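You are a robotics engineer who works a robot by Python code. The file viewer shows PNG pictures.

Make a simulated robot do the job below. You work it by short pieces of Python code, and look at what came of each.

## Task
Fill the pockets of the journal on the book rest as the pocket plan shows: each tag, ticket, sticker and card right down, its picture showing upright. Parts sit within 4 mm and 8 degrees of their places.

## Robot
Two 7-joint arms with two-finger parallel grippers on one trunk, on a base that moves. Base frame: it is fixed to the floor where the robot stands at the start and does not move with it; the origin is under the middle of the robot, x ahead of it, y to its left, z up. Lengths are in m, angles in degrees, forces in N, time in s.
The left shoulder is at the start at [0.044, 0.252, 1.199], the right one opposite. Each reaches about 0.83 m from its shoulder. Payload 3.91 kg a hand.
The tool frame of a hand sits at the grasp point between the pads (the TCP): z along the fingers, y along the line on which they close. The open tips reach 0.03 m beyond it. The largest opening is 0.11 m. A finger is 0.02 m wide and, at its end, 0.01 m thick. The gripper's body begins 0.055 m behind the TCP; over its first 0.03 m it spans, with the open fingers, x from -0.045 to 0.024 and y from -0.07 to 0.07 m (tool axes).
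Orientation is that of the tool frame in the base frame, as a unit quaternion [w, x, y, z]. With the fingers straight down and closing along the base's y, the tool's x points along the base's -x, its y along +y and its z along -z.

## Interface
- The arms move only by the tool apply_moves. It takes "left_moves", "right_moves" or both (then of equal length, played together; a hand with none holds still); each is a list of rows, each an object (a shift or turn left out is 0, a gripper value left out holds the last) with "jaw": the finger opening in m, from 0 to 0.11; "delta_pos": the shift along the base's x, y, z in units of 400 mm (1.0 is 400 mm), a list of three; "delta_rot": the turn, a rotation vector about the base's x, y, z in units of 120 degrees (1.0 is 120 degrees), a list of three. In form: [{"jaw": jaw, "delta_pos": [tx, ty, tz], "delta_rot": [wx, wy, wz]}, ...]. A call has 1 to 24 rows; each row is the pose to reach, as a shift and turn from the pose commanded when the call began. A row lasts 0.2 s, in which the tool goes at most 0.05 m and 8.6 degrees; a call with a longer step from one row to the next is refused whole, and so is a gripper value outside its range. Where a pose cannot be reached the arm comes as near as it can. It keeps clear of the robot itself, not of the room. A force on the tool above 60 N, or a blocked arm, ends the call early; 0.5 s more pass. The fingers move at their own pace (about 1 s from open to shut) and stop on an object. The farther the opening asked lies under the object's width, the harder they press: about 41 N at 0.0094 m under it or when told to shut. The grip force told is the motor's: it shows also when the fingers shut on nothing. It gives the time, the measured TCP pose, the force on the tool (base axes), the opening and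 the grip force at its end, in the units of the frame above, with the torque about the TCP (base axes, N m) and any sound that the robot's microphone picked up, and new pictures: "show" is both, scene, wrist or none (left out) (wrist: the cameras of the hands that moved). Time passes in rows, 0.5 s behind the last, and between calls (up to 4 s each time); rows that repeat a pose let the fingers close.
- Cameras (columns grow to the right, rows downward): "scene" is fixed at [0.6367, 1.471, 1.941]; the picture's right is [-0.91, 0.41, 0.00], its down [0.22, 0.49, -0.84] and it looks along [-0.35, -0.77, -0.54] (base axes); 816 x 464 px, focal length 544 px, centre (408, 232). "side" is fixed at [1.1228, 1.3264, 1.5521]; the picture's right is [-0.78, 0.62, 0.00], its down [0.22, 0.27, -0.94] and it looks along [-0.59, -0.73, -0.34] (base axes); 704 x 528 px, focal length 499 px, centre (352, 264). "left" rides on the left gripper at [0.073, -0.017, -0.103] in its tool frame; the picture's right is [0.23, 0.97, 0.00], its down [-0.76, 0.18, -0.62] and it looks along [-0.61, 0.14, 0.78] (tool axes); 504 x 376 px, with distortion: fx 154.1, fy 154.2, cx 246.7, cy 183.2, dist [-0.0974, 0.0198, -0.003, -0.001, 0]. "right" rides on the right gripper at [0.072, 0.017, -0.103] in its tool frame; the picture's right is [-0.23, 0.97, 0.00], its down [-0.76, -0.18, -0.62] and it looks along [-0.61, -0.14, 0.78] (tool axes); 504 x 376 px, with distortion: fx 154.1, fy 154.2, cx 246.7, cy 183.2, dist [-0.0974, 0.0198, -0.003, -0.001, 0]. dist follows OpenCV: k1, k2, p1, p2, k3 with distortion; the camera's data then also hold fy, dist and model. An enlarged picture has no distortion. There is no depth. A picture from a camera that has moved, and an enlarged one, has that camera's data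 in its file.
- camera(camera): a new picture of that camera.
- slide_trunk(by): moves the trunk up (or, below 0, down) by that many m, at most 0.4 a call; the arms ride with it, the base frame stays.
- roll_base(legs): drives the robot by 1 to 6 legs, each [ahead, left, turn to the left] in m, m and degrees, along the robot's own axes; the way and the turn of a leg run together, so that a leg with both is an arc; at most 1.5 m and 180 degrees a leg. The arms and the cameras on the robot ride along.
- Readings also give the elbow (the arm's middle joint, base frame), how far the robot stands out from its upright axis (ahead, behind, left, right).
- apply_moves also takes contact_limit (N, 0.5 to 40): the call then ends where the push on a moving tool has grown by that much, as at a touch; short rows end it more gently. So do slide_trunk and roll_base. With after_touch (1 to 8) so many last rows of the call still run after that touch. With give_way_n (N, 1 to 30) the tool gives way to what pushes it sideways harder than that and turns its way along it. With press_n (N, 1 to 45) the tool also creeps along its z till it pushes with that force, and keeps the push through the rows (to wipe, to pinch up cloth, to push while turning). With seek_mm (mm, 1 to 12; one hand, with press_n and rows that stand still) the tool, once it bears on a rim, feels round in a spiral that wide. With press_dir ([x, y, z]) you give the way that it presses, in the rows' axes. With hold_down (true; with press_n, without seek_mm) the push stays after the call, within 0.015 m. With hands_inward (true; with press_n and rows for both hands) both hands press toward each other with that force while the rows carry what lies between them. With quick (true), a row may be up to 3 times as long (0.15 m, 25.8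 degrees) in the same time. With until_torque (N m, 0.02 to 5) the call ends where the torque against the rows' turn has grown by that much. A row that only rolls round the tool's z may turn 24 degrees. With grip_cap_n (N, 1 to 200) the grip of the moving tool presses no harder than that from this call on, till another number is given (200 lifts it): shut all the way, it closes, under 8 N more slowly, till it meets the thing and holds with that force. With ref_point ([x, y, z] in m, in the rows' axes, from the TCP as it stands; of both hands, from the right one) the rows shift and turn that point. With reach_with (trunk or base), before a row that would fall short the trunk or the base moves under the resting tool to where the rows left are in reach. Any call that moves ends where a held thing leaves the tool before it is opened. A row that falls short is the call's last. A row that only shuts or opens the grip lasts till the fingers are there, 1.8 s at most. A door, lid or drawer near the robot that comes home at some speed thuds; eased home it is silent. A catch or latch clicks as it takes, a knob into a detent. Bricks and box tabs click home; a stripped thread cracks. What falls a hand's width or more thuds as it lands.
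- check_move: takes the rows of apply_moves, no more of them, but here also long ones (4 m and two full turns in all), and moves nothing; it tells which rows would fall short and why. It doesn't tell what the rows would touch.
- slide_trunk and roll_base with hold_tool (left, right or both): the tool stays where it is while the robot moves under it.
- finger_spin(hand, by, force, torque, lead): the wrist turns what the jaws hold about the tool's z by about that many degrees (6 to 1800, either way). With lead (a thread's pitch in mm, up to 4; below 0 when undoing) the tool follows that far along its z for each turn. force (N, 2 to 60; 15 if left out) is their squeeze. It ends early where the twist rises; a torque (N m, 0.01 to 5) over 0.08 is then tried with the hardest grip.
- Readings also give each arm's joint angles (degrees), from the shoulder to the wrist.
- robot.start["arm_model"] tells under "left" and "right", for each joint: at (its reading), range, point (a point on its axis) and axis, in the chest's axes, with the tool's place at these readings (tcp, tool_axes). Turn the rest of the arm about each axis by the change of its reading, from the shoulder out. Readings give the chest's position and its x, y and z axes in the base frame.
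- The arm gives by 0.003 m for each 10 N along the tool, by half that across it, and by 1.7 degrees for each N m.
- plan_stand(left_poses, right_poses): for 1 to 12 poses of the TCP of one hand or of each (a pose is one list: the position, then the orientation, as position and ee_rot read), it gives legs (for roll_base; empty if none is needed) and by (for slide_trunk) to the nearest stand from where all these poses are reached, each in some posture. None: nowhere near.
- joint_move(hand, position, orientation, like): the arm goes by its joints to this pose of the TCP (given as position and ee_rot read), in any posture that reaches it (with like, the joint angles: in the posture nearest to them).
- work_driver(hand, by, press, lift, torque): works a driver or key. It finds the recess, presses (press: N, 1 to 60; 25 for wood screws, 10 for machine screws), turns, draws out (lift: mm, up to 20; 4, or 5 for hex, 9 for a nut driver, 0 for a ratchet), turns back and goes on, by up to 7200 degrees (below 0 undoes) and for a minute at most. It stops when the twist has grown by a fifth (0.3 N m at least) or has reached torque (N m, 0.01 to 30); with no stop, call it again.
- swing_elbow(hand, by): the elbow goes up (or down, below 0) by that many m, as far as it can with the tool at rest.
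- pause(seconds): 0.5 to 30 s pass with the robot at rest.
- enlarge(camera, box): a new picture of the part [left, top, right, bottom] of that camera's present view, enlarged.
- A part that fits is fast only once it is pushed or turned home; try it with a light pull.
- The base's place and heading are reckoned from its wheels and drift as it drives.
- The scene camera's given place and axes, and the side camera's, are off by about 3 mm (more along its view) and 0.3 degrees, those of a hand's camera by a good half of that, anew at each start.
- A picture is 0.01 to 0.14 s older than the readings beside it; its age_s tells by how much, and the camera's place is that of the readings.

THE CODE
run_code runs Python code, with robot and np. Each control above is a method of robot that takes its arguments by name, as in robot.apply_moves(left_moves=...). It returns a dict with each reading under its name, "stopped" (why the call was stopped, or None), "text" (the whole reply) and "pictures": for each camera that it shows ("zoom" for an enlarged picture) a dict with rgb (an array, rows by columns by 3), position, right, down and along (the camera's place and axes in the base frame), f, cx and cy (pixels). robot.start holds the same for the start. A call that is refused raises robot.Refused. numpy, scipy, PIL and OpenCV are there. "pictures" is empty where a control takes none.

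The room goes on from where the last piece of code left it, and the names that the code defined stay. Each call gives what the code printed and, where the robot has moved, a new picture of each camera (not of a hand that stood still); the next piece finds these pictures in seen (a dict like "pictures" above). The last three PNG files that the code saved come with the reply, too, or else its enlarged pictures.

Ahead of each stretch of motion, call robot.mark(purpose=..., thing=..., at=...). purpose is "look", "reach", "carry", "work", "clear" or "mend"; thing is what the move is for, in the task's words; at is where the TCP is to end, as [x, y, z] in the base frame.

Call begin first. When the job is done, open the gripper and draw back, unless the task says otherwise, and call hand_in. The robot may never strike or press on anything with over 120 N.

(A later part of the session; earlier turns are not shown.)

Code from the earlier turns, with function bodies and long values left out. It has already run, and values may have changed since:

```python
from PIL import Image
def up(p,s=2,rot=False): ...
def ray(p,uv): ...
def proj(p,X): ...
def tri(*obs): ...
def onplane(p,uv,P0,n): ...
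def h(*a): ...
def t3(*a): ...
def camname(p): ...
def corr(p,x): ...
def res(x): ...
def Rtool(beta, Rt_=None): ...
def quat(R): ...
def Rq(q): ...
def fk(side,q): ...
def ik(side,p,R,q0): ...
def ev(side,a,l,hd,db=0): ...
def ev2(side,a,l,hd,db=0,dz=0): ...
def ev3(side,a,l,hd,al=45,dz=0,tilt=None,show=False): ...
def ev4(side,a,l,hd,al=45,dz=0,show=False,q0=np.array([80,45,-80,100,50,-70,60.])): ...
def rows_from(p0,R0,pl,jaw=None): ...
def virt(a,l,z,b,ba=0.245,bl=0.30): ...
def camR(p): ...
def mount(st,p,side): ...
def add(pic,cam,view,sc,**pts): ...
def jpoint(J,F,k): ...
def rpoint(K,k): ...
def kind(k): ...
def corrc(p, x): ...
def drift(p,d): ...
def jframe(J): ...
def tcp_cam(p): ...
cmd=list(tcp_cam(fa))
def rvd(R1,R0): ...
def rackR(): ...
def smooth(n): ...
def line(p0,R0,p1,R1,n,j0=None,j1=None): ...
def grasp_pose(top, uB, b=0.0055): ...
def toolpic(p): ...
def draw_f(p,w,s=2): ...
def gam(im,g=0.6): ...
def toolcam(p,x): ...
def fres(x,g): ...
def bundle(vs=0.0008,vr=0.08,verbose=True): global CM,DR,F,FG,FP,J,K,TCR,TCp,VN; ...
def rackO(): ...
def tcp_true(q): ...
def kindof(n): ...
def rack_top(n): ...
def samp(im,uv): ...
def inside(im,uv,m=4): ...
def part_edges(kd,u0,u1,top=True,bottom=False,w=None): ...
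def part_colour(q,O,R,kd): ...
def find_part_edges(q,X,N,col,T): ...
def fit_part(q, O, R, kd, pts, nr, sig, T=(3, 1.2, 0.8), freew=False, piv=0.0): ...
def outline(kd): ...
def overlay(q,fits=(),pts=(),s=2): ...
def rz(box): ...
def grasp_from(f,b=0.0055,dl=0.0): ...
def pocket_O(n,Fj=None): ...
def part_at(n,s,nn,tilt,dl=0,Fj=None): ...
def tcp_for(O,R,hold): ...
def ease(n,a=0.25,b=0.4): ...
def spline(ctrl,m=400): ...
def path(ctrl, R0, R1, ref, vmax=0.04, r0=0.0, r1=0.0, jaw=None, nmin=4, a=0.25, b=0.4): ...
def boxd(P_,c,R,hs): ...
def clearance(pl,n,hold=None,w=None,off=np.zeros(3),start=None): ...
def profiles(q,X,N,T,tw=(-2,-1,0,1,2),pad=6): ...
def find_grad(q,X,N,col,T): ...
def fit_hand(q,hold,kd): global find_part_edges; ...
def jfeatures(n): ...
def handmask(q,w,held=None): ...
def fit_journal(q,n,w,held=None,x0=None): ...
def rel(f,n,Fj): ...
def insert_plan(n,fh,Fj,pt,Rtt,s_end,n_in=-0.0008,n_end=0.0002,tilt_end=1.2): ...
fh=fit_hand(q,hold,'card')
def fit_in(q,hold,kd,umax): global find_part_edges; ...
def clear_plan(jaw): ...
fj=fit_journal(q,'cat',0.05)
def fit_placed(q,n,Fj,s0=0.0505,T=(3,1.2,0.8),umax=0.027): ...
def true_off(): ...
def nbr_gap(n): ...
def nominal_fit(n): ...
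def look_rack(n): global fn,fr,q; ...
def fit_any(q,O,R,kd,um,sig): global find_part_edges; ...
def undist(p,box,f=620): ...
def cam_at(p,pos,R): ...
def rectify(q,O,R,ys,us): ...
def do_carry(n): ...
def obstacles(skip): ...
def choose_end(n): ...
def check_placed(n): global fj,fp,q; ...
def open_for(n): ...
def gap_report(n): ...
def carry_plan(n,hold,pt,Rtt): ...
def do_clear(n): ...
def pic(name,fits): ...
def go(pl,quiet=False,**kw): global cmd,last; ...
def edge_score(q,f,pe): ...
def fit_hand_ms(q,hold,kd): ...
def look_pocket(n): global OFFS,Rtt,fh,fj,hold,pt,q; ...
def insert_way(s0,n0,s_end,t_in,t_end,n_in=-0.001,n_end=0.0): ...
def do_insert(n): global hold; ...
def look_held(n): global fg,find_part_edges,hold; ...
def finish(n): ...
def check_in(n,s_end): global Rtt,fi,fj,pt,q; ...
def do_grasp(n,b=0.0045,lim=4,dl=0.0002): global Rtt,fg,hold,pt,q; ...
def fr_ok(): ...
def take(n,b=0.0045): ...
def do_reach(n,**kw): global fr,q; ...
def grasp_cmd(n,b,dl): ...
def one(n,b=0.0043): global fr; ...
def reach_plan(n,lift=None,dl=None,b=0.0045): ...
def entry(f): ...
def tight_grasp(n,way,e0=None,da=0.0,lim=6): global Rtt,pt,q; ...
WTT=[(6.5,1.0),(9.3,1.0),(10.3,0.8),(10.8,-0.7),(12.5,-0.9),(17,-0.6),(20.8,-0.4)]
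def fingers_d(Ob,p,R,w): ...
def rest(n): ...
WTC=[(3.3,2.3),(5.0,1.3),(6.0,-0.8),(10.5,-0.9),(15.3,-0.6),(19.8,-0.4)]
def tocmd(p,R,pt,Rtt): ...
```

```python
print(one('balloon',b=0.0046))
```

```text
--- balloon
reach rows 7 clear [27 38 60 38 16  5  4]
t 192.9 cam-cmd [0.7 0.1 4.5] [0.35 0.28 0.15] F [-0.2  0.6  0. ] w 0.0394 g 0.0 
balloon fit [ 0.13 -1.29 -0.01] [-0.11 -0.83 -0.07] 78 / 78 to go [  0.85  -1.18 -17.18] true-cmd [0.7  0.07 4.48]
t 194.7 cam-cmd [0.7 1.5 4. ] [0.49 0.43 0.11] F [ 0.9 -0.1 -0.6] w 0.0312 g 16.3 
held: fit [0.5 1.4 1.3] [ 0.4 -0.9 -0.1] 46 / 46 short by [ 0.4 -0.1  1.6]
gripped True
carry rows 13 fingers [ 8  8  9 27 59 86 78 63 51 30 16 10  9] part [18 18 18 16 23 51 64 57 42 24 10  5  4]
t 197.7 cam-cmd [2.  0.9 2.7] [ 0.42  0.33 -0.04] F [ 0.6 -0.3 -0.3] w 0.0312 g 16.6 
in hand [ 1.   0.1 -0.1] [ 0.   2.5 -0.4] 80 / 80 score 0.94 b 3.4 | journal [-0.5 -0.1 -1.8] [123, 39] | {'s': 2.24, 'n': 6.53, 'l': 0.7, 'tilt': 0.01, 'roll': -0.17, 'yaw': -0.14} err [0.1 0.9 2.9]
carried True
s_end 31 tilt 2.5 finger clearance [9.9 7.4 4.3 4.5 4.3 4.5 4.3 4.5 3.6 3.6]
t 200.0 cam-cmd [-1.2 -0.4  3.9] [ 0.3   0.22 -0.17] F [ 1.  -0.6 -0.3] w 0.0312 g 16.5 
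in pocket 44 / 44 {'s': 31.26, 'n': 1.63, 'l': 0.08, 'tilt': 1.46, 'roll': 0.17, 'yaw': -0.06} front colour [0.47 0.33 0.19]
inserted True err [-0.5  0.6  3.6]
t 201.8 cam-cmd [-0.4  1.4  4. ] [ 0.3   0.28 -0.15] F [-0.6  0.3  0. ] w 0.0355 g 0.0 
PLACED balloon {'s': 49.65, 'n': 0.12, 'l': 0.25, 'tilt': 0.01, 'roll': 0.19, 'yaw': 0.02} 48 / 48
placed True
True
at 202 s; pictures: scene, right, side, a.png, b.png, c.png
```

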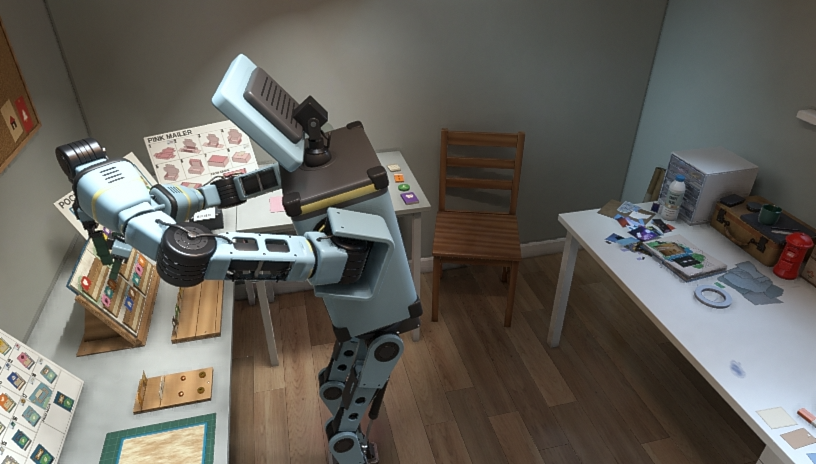

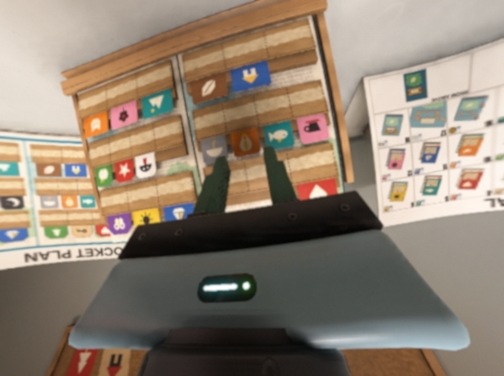

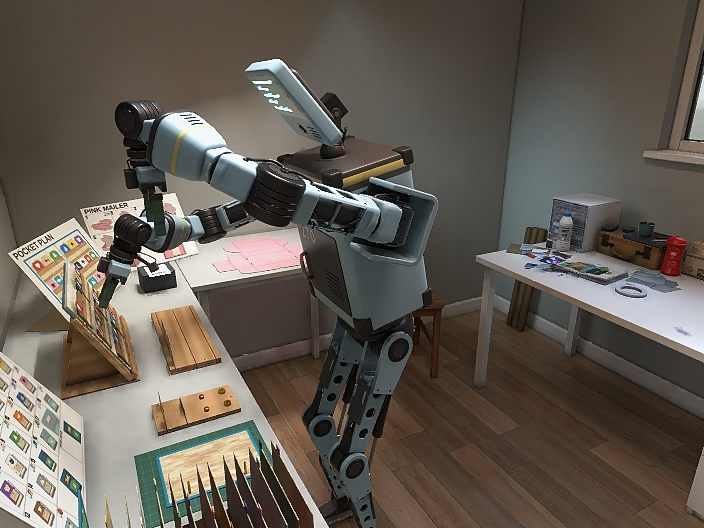

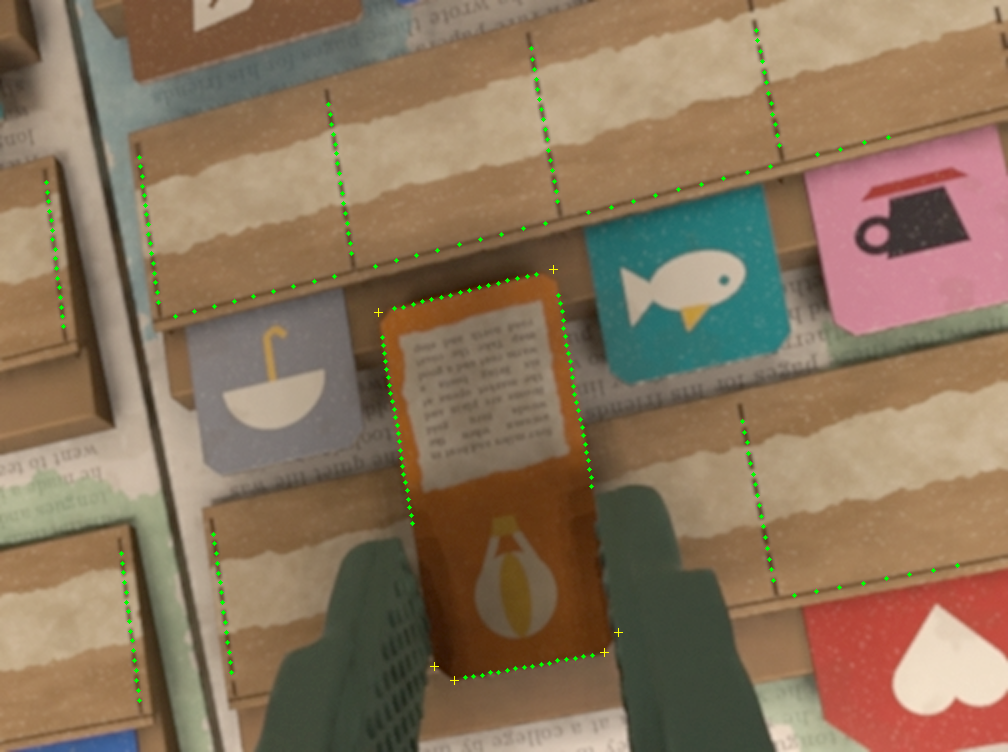

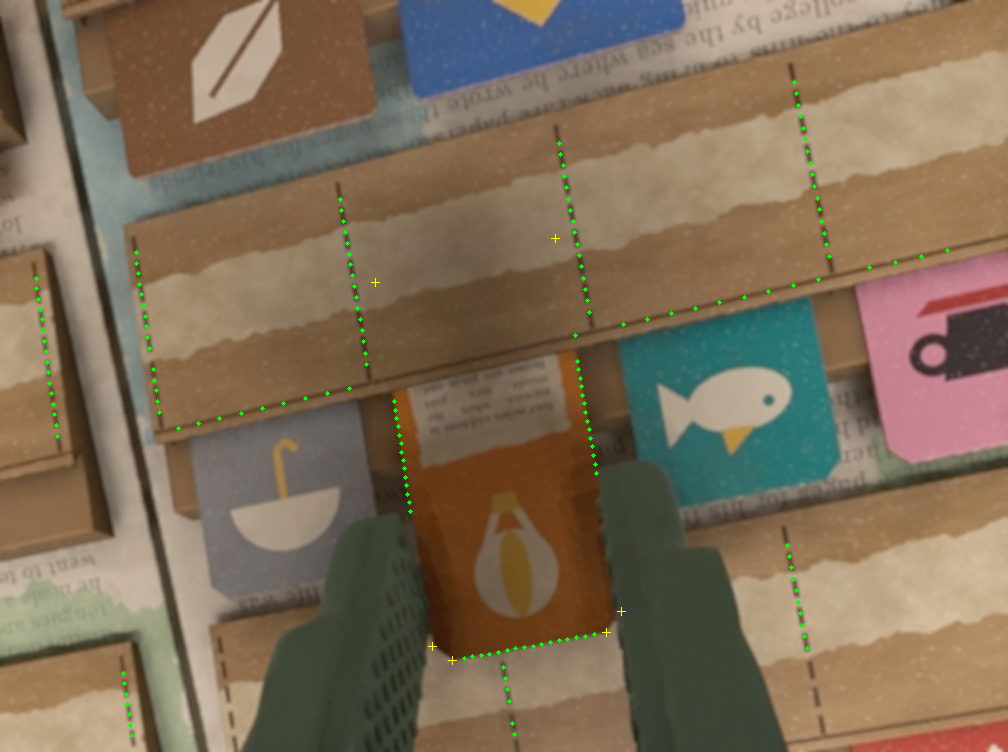

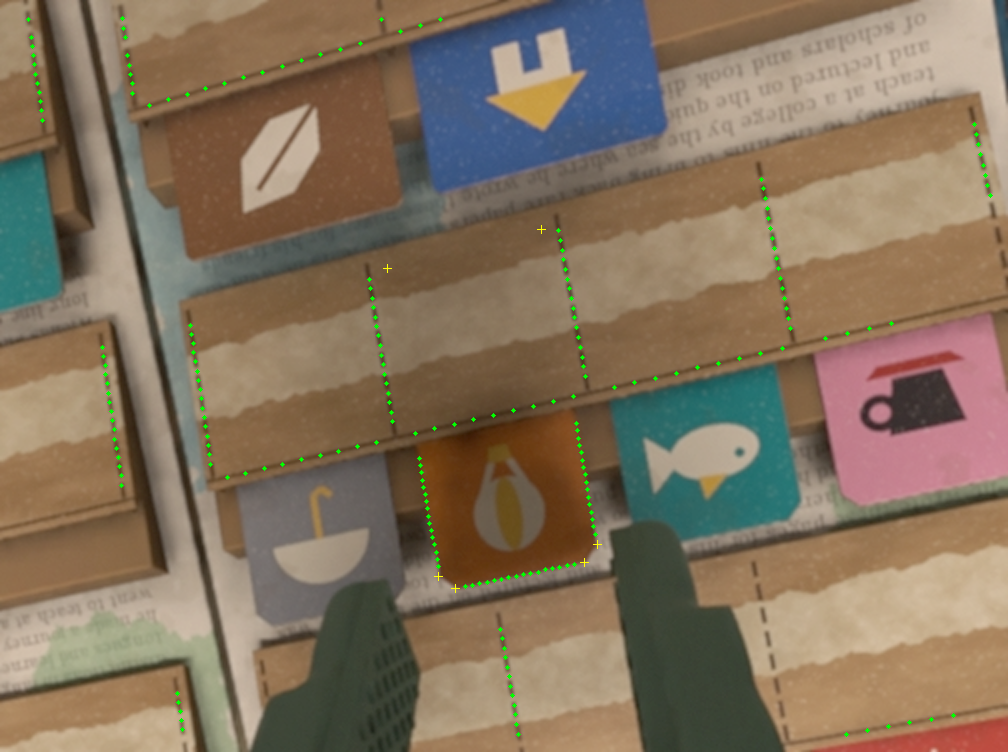

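```python
print(one('moon',b=0.0046))
```

```text
--- moon
reach rows 9 clear [27 34 53 68 58 32 16  9  8]
t 203.9 cam-cmd [ 1.7 -0.6  4.8] [0.29 0.15 0.02] F [ 1.1 -0.1 -0.4] w 0.0388 g 0.1 
moon fit [ 2.63 -0.65 -0.21] [-0.04 -0.47 -0.07] 74 / 74 to go [  2.33   0.18 -19.55] true-cmd [ 1.68 -0.64  4.79]
t 206.0 cam-cmd [ 0.3 -0.1  4.9] [0.43 0.2  0.12] F [ 0.2 -0.7  0. ] w 0.0312 g 16.6 
held: fit [-0.3  0.4  1.9] [ 0.9 -0.2 -0.1] 44 / 44 short by [ 0.7 -0.2  1.5]
gripped True
carry rows 15 fingers [ 8  8  9 24 50 76 91 78 66 58 45 27 15 11 10] part [18 18 18 16 20 40 64 64 59 49 37 21 10  6  5]
t 209.4 cam-cmd [ 0.2 -0.2  3.5] [0.28 0.12 0.11] F [ 0.3 -0.6  0.1] w 0.0312 g 16.5 
in hand [ 0.4 -0.1 -0.1] [0.2 1.4 0.3] 78 / 78 score 0.9 b 3.7 | journal [-0.5 -0.9  0.7] [96, 44] | {'s': 1.85, 'n': 5.38, 'l': 0.05, 'tilt': 1.21, 'roll': -0.07, 'yaw': 0.43} err [0.6 0.7 2.8]
carried True
s_end 30 tilt 2.5 finger clearance [9.  6.8 4.3 4.2 4.2 4.2 4.4 4.2 4.4 3.7]
t 211.7 cam-cmd [1.3 0.1 1.7] [0.31 0.11 0.01] F [ 2.3 -0.4 -1.3] w 0.0312 g 16.5 
in pocket 44 / 44 {'s': 30.17, 'n': 1.13, 'l': -0.13, 'tilt': 0.69, 'roll': -0.0, 'yaw': -0.16} front colour [0.48 0.33 0.19]
inserted True err [0.7 0.2 3.5]
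t 213.5 cam-cmd [ 0.2 -0.8  4.3] [0.34 0.12 0.12] F [-0.5  0.1 -0.6] w 0.0351 g 0.0 
PLACED moon {'s': 50.09, 'n': -1.45, 'l': -0.47, 'tilt': 0.0, 'roll': -0.13, 'yaw': 0.01} 44 / 44
placed True
True
at 213 s; pictures: scene, right, side, a.png, b.png, c.png
```

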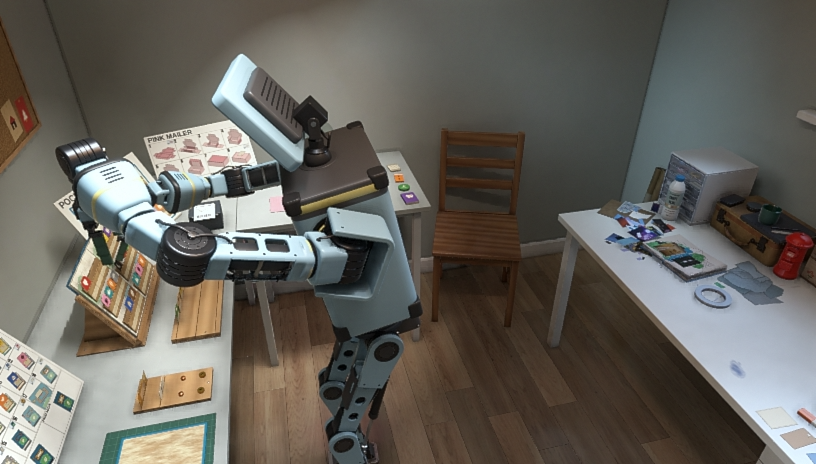

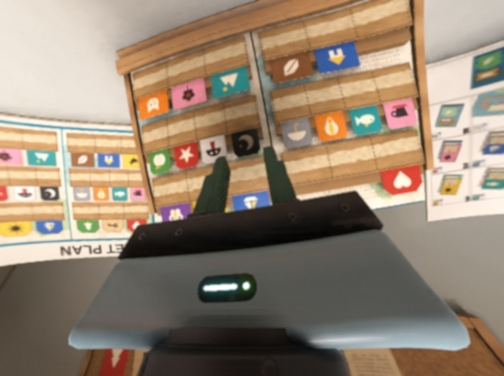

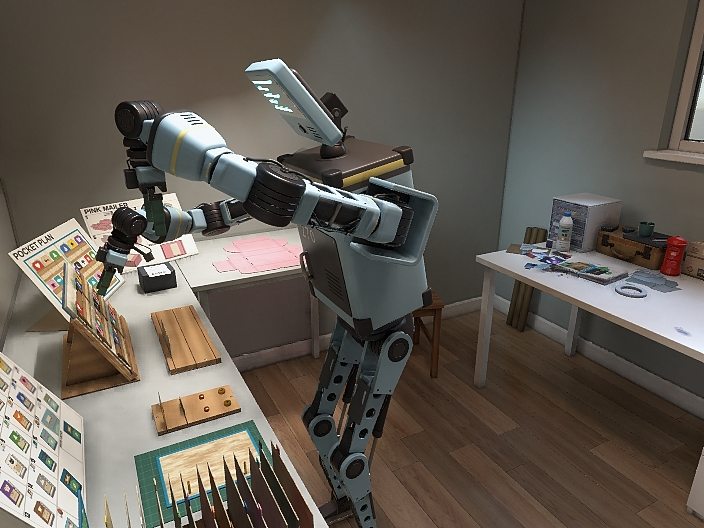

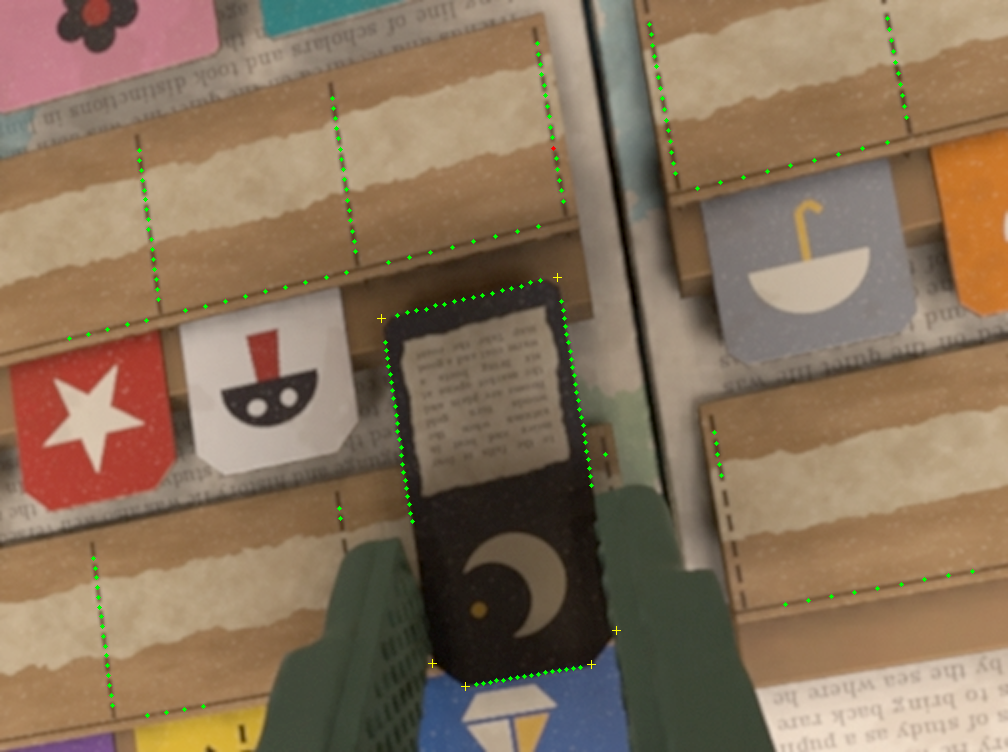

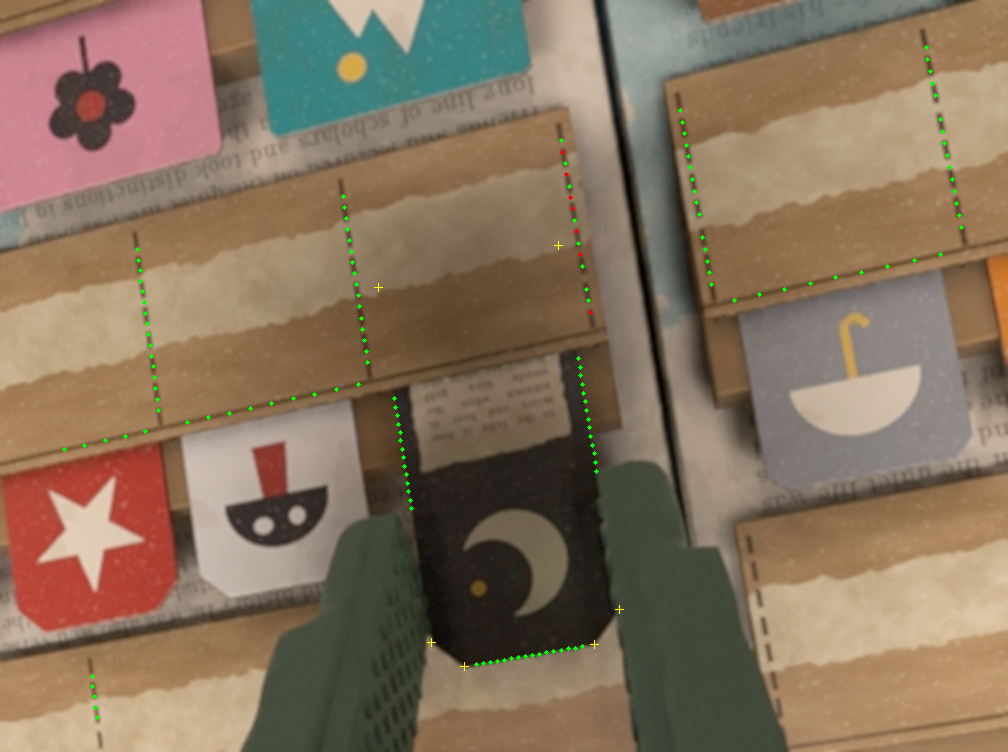

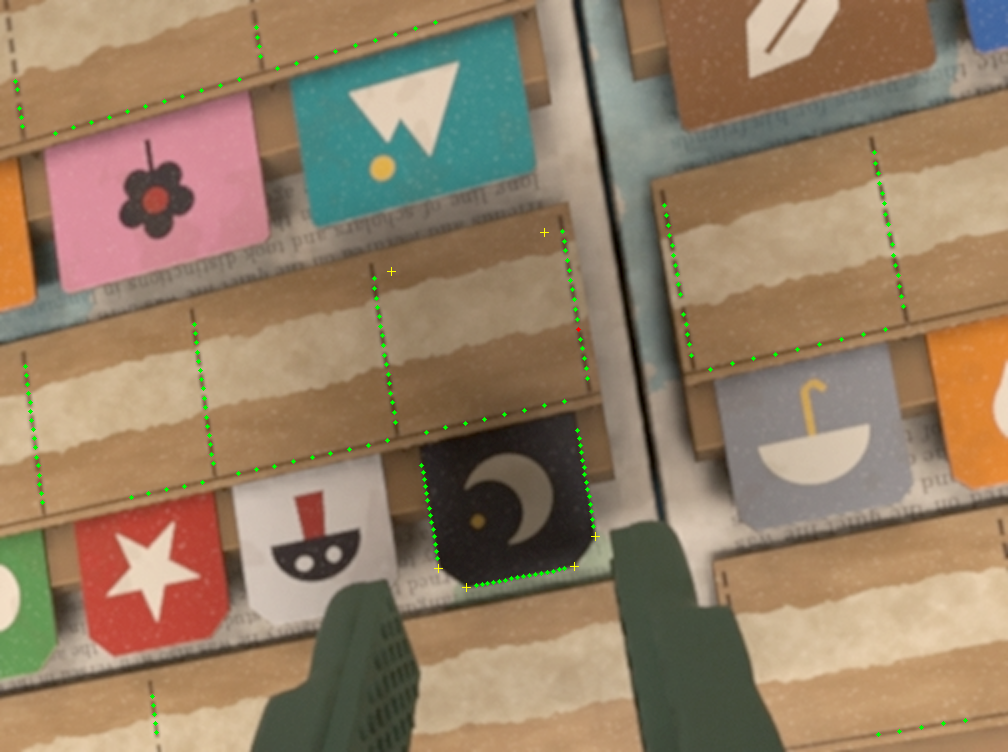

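```python
fr=do_reach('tree',lift=0.0185,dl=0.0022,b=0.0065); qq,fn,gap=gap_report('tree'); print(entry(fr)*1000); pic('a.png',[fr]); print(WTT,WTC)
```

```text
reach rows 12 clear [27 31 43 60 70 64 43 26 14  7  5  4]
t 216.3 cam-cmd [-0.2 -1.1  3.1] [0.22 0.33 0.06] F [-0.3  0.6  0.5] w 0.0481 g 0.0 
tree fit [ 0.75 -2.15 -0.12] [-0.02 -0.52 -0.11] 70 / 70 to go [  0.38  -3.1  -18.37] true-cmd [-0.2  -1.05  3.08]
neighbour key 65 / 70 own edge -25.59 neighbour edge -35.97 gap 10.38 finger -24.05 -34.05
2.0558816309895587
[(6.5, 1.0), (9.3, 1.0), (10.3, 0.8), (10.8, -0.7), (12.5, -0.9), (17, -0.6), (20.8, -0.4)] [(3.3, 2.3), (5.0, 1.3), (6.0, -0.8), (10.5, -0.9), (15.3, -0.6), (19.8, -0.4)]
at 216 s; pictures: scene, right, side, a.png
```

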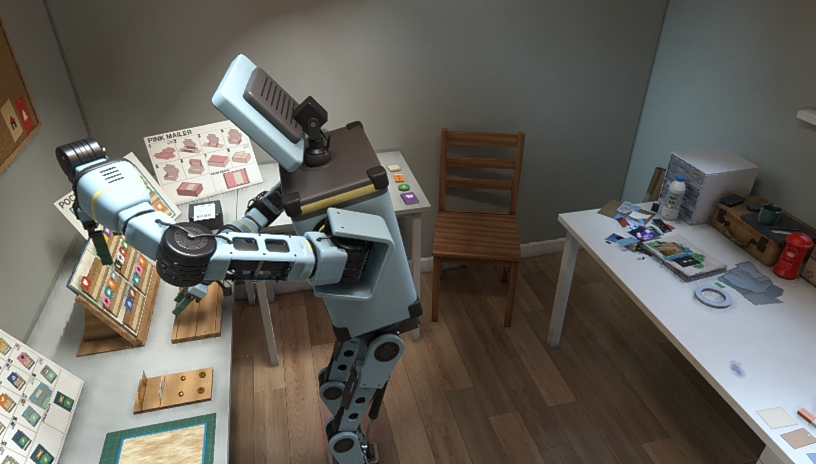

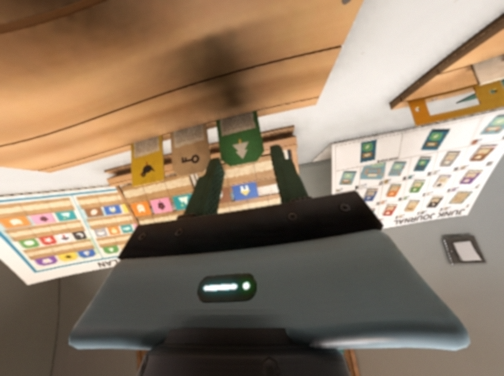

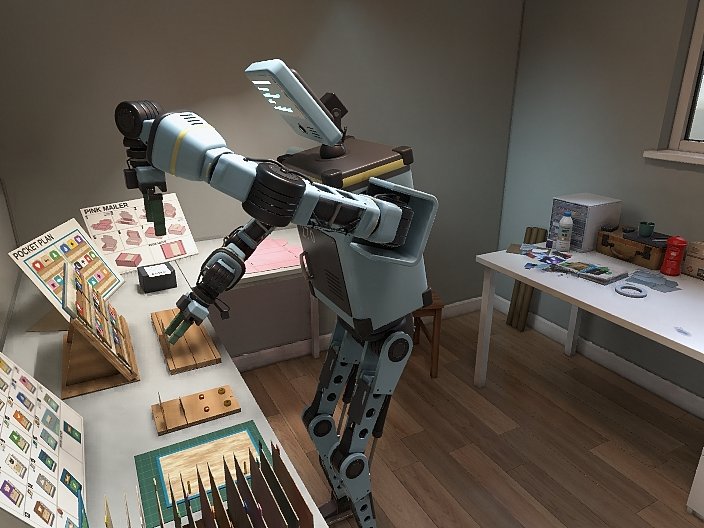

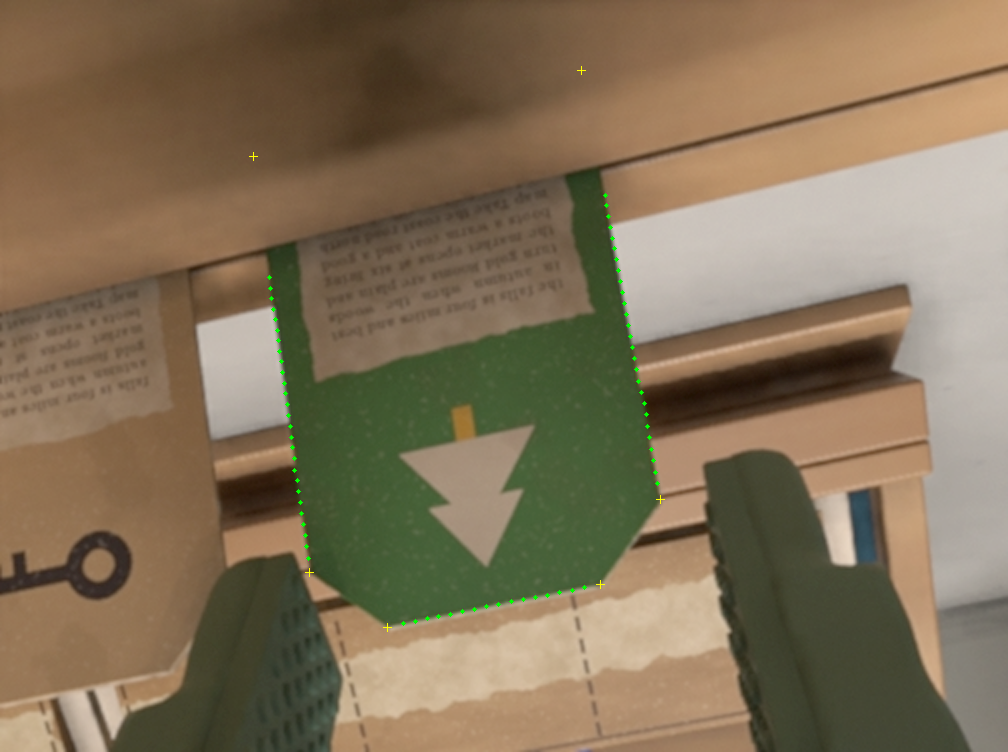

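```python
ok=tight_grasp('tree',WTT,da=0.0013); print('gripped',ok); pic('a.png',[fg])
if ok: print(rest('tree'))
```

```text
overlap now 1.34 entry 2.06
t 218.5 cam-cmd [ 0.1 -0.8  2.2] [0.21 0.34 0.05] F [ 0.  -0.1 -0.2] w 0.0443 g 16.4 
held: fit [ 0.4  1.5 -0.4] [ 0.1 -0.2 -0. ] 38 / 38 short by [-1.7 -0.1 -0.5]
gripped True
carry rows 15 fingers [ 1  1  3 17 44 76 93 80 67 61 50 35 27 23 23] part [10 11 11 12 18 44 85 69 59 52 35 20  9  5  4]
t 221.7 cam-cmd [ 1.7 -0.9  3.5] [0.45 0.23 0.17] F [-0.7  0.4 -0.1] w 0.0443 g 16.5 
in hand [ 1.6 -0.1 -0.3] [ 0.2  2.7 -0.1] 72 / 72 score 0.99 b 5.3 | journal [ 1.4 -0.3 -0.4] [58, 32] | {'s': -0.4, 'n': 5.62, 'l': -0.77, 'tilt': -0.08, 'roll': 0.31, 'yaw': 0.31} err [ 1.8 -0.6  4.9]
carried True
s_end 35 tilt 2.5 finger clearance [24.1 21.4 16.8 13.8 10.6  8.6  8.   7.5  6.8  6.6  6.6]
t 223.9 cam-cmd [-0.3  0.3  4.2] [0.62 0.07 0.11] F [ 1.9 -0.2 -0.2] w 0.0443 g 16.7 
in pocket 32 / 32 {'s': 35.52, 'n': 1.07, 'l': 1.12, 'tilt': 1.23, 'roll': 0.2, 'yaw': -0.24} front colour [0.47 0.33 0.2 ]
inserted True err [0.7 0.9 4. ]
t 225.4 cam-cmd [ 0.3 -0.   0.6] [0.08 0.19 0.04] F [-0.4  0.7  0.4] w 0.0479 g 0.1 
PLACED tree {'s': 49.65, 'n': -0.0, 'l': -0.5, 'tilt': 0.04, 'roll': 0.12, 'yaw': 0.04} 40 / 40
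placed True
True
at 225 s; pictures: scene, right, side, a.png, b.png, c.png
```

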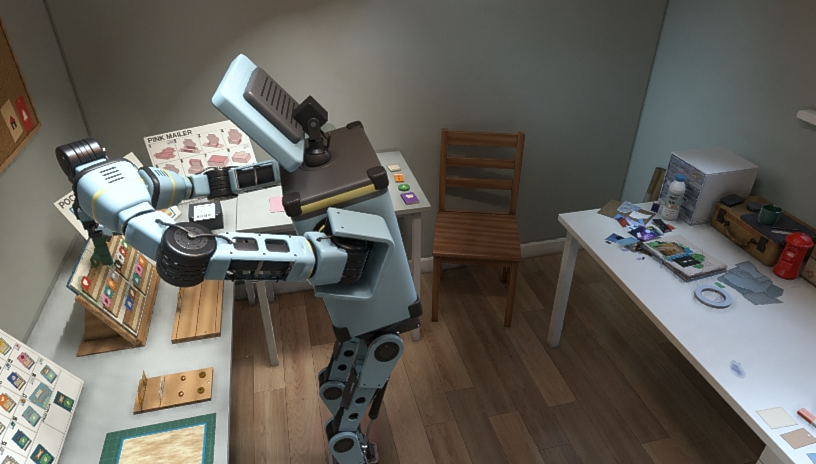

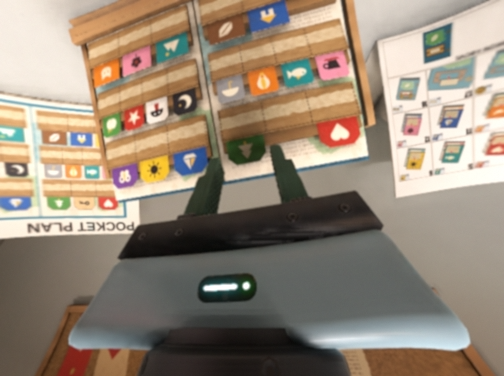

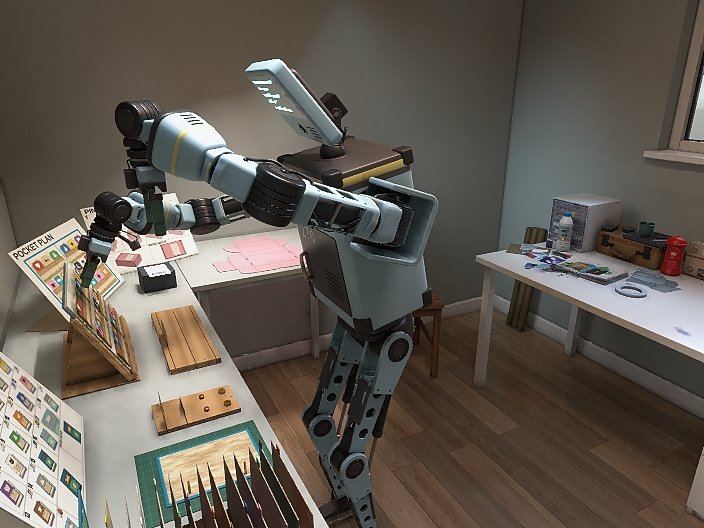

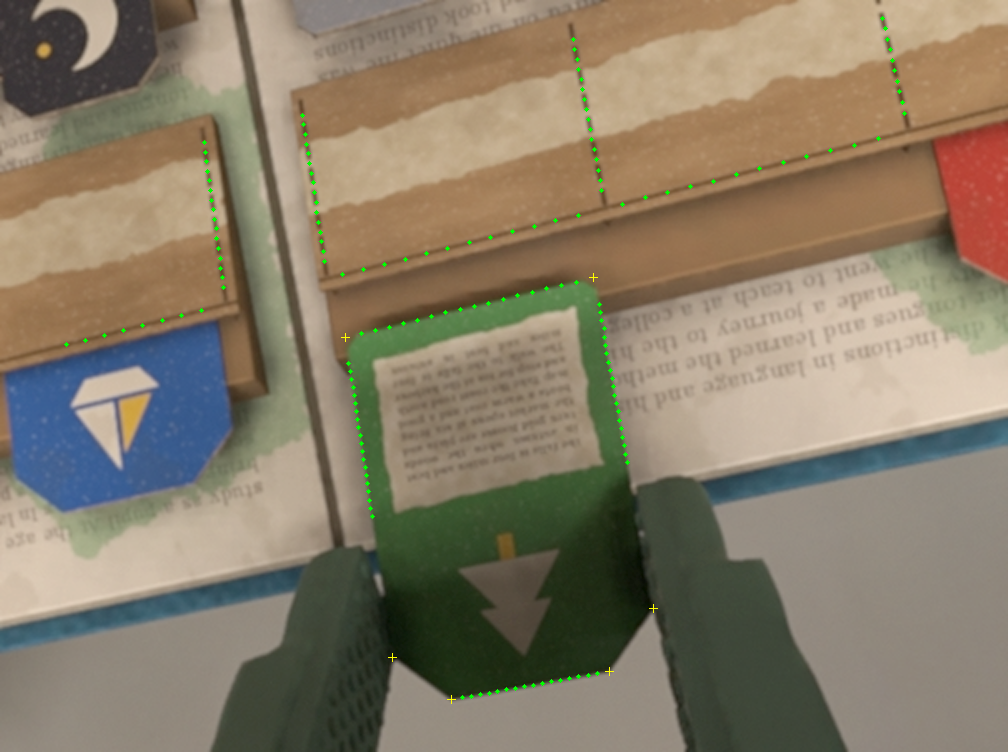

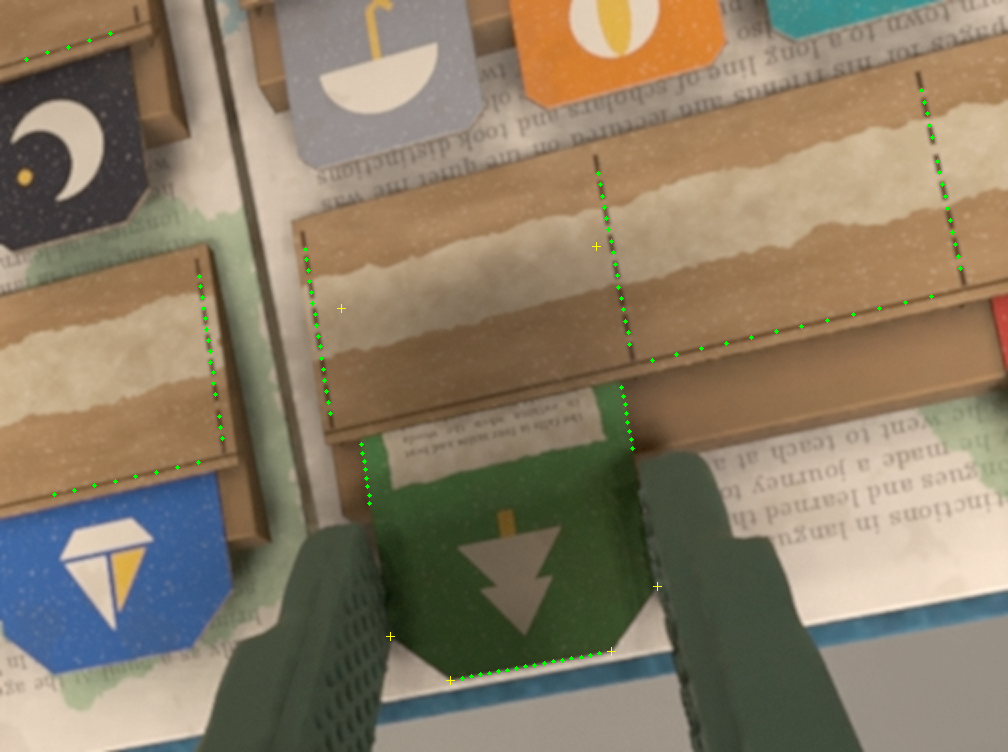

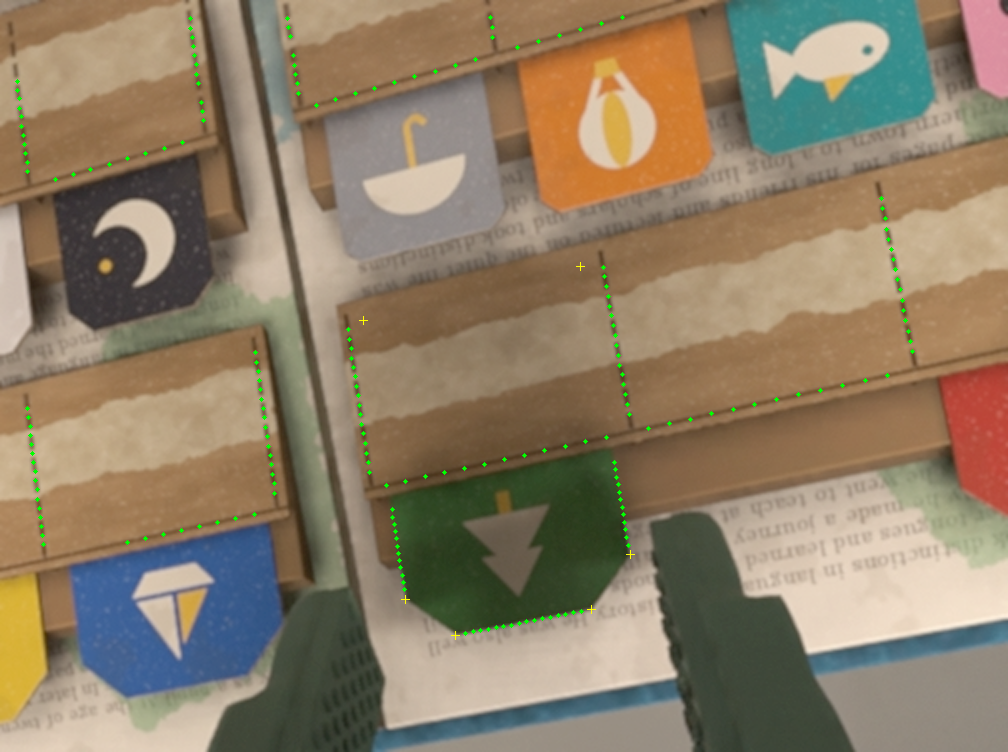

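```python
fr=do_reach('key',lift=0.0188,dl=0.004,b=0.005); qq,fn,gap=gap_report('key'); print(entry(fr)*1000); pic('a.png',[fr])
Image.fromarray(overlay(qq,[fn],[],2)).save('b.png')
```

```text
reach rows 12 clear [24 28 43 58 67 81 51 28 12  5  3  3]
t 228.2 cam-cmd [ 0.7 -0.   3.1] [0.29 0.39 0.26] F [-1.   0.7  0.1] w 0.0479 g 0.0 
key fit [-0.23 -1.81  0.12] [-0.07 -1.44 -0.07] 68 / 70 to go [  0.2   -5.58 -18.48] true-cmd [ 0.73 -0.05  3.13]
neighbour bird 72 / 80 own edge -28.07 neighbour edge -37.73 gap 9.66 finger -23.95 -33.95
2.357203004550802
at 228 s; pictures: scene, right, side, a.png, b.png
```

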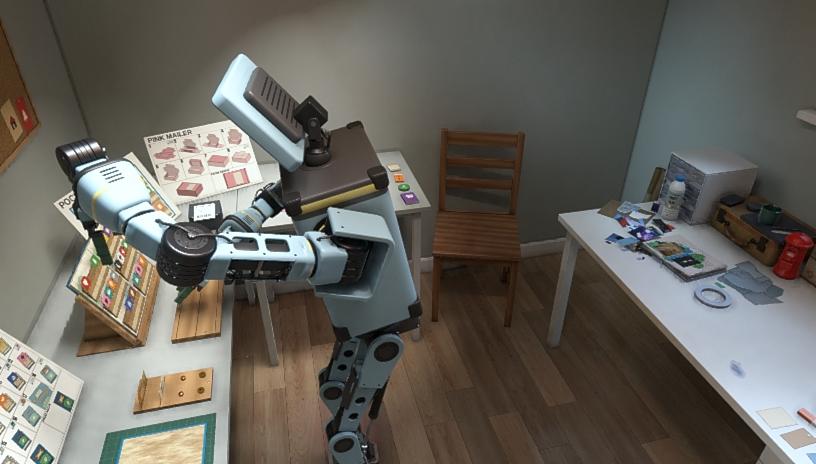

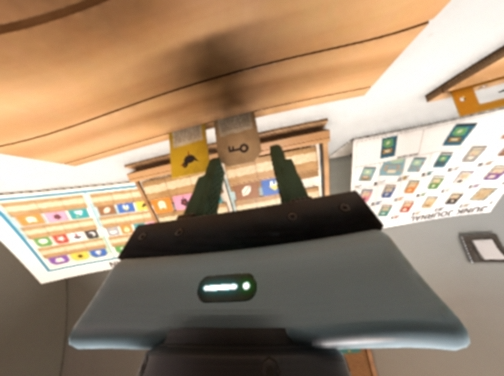

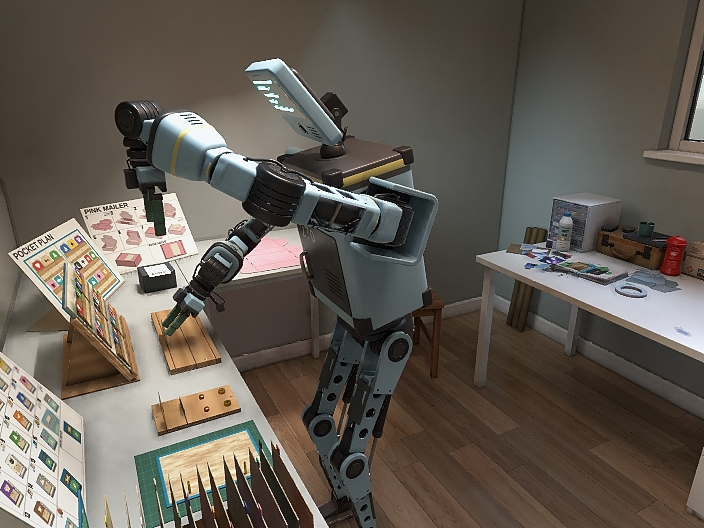

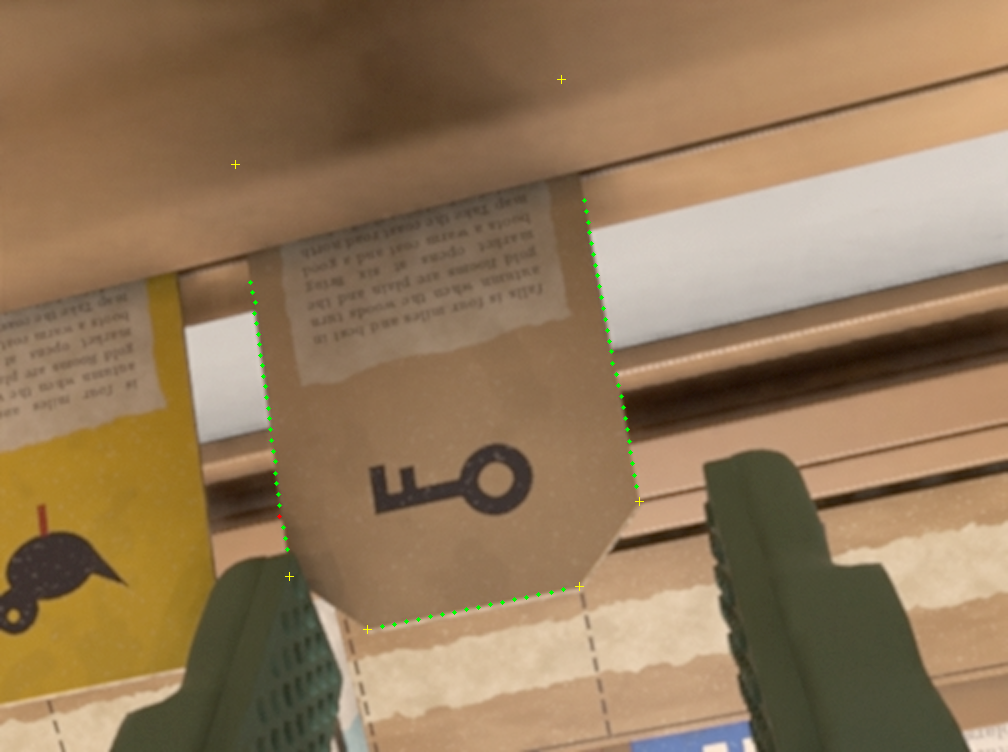

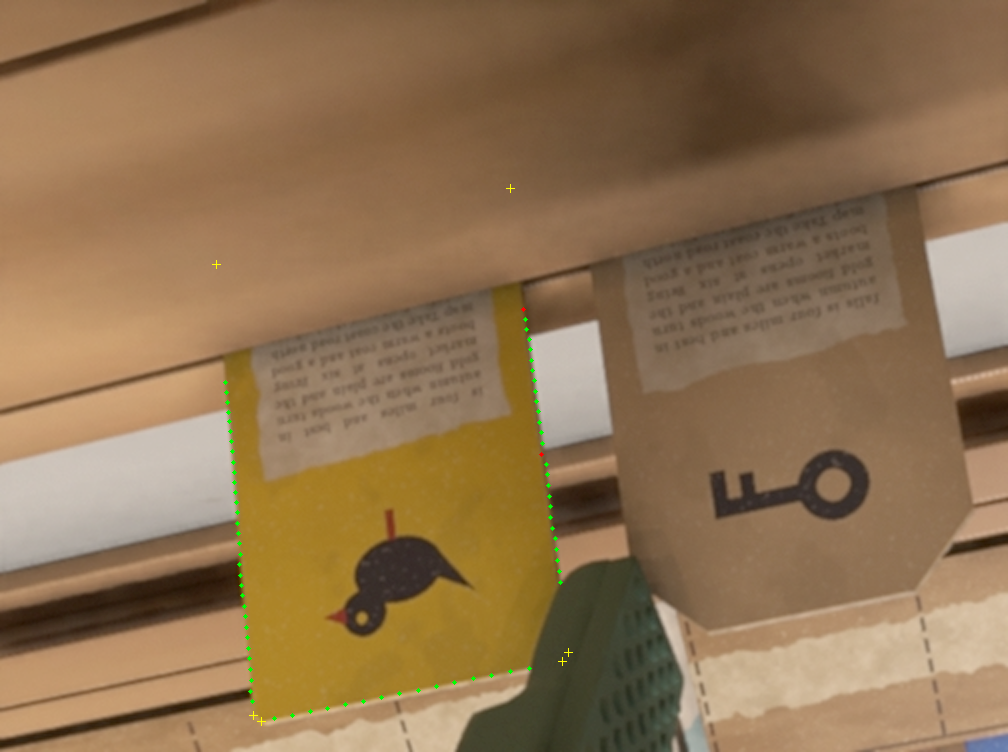

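```python
ok=tight_grasp('key',WTC,da=-0.0002); print('gripped',ok); pic('a.png',[fg])
if ok:
    ok=do_carry('key'); print('carried',ok); pic('b.png',[fh,fj])
```

```text
overlap now 3.92 entry 2.36
t 230.3 cam-cmd [0.1 0.5 1.5] [0.31 0.28 0.23] F [ 0.4 -0.4  0.1] w 0.0439 g 16.3 
held: fit [ 0.   1.7 -1.2] [ 0.  -0.6  0. ] 38 / 38 short by [ 0.2 -0.1 -0.4]
gripped True
carry rows 14 fingers [ 1  2  3 18 50 84 87 75 60 48 38 28 24 23] part [11 11 12 14 22 55 77 64 54 39 21 10  5  5]
t 233.4 cam-cmd [0.8 1.2 0.4] [ 0.47 -0.05  0.25] F [-0.1 -0.  -0.4] w 0.0439 g 16.5 
in hand [ 0.9  0.1 -0.1] [-0.   1.6 -0.2] 72 / 72 score 0.87 b 3.8 | journal [ 1.2 -1.3 -1.5] [62, 36] | {'s': 3.54, 'n': 5.97, 'l': 2.64, 'tilt': 1.25, 'roll': -0.03, 'yaw': 0.05} err [-0.2  2.5  2. ]
carried True
at 233 s; pictures: scene, right, side, a.png, b.png
```

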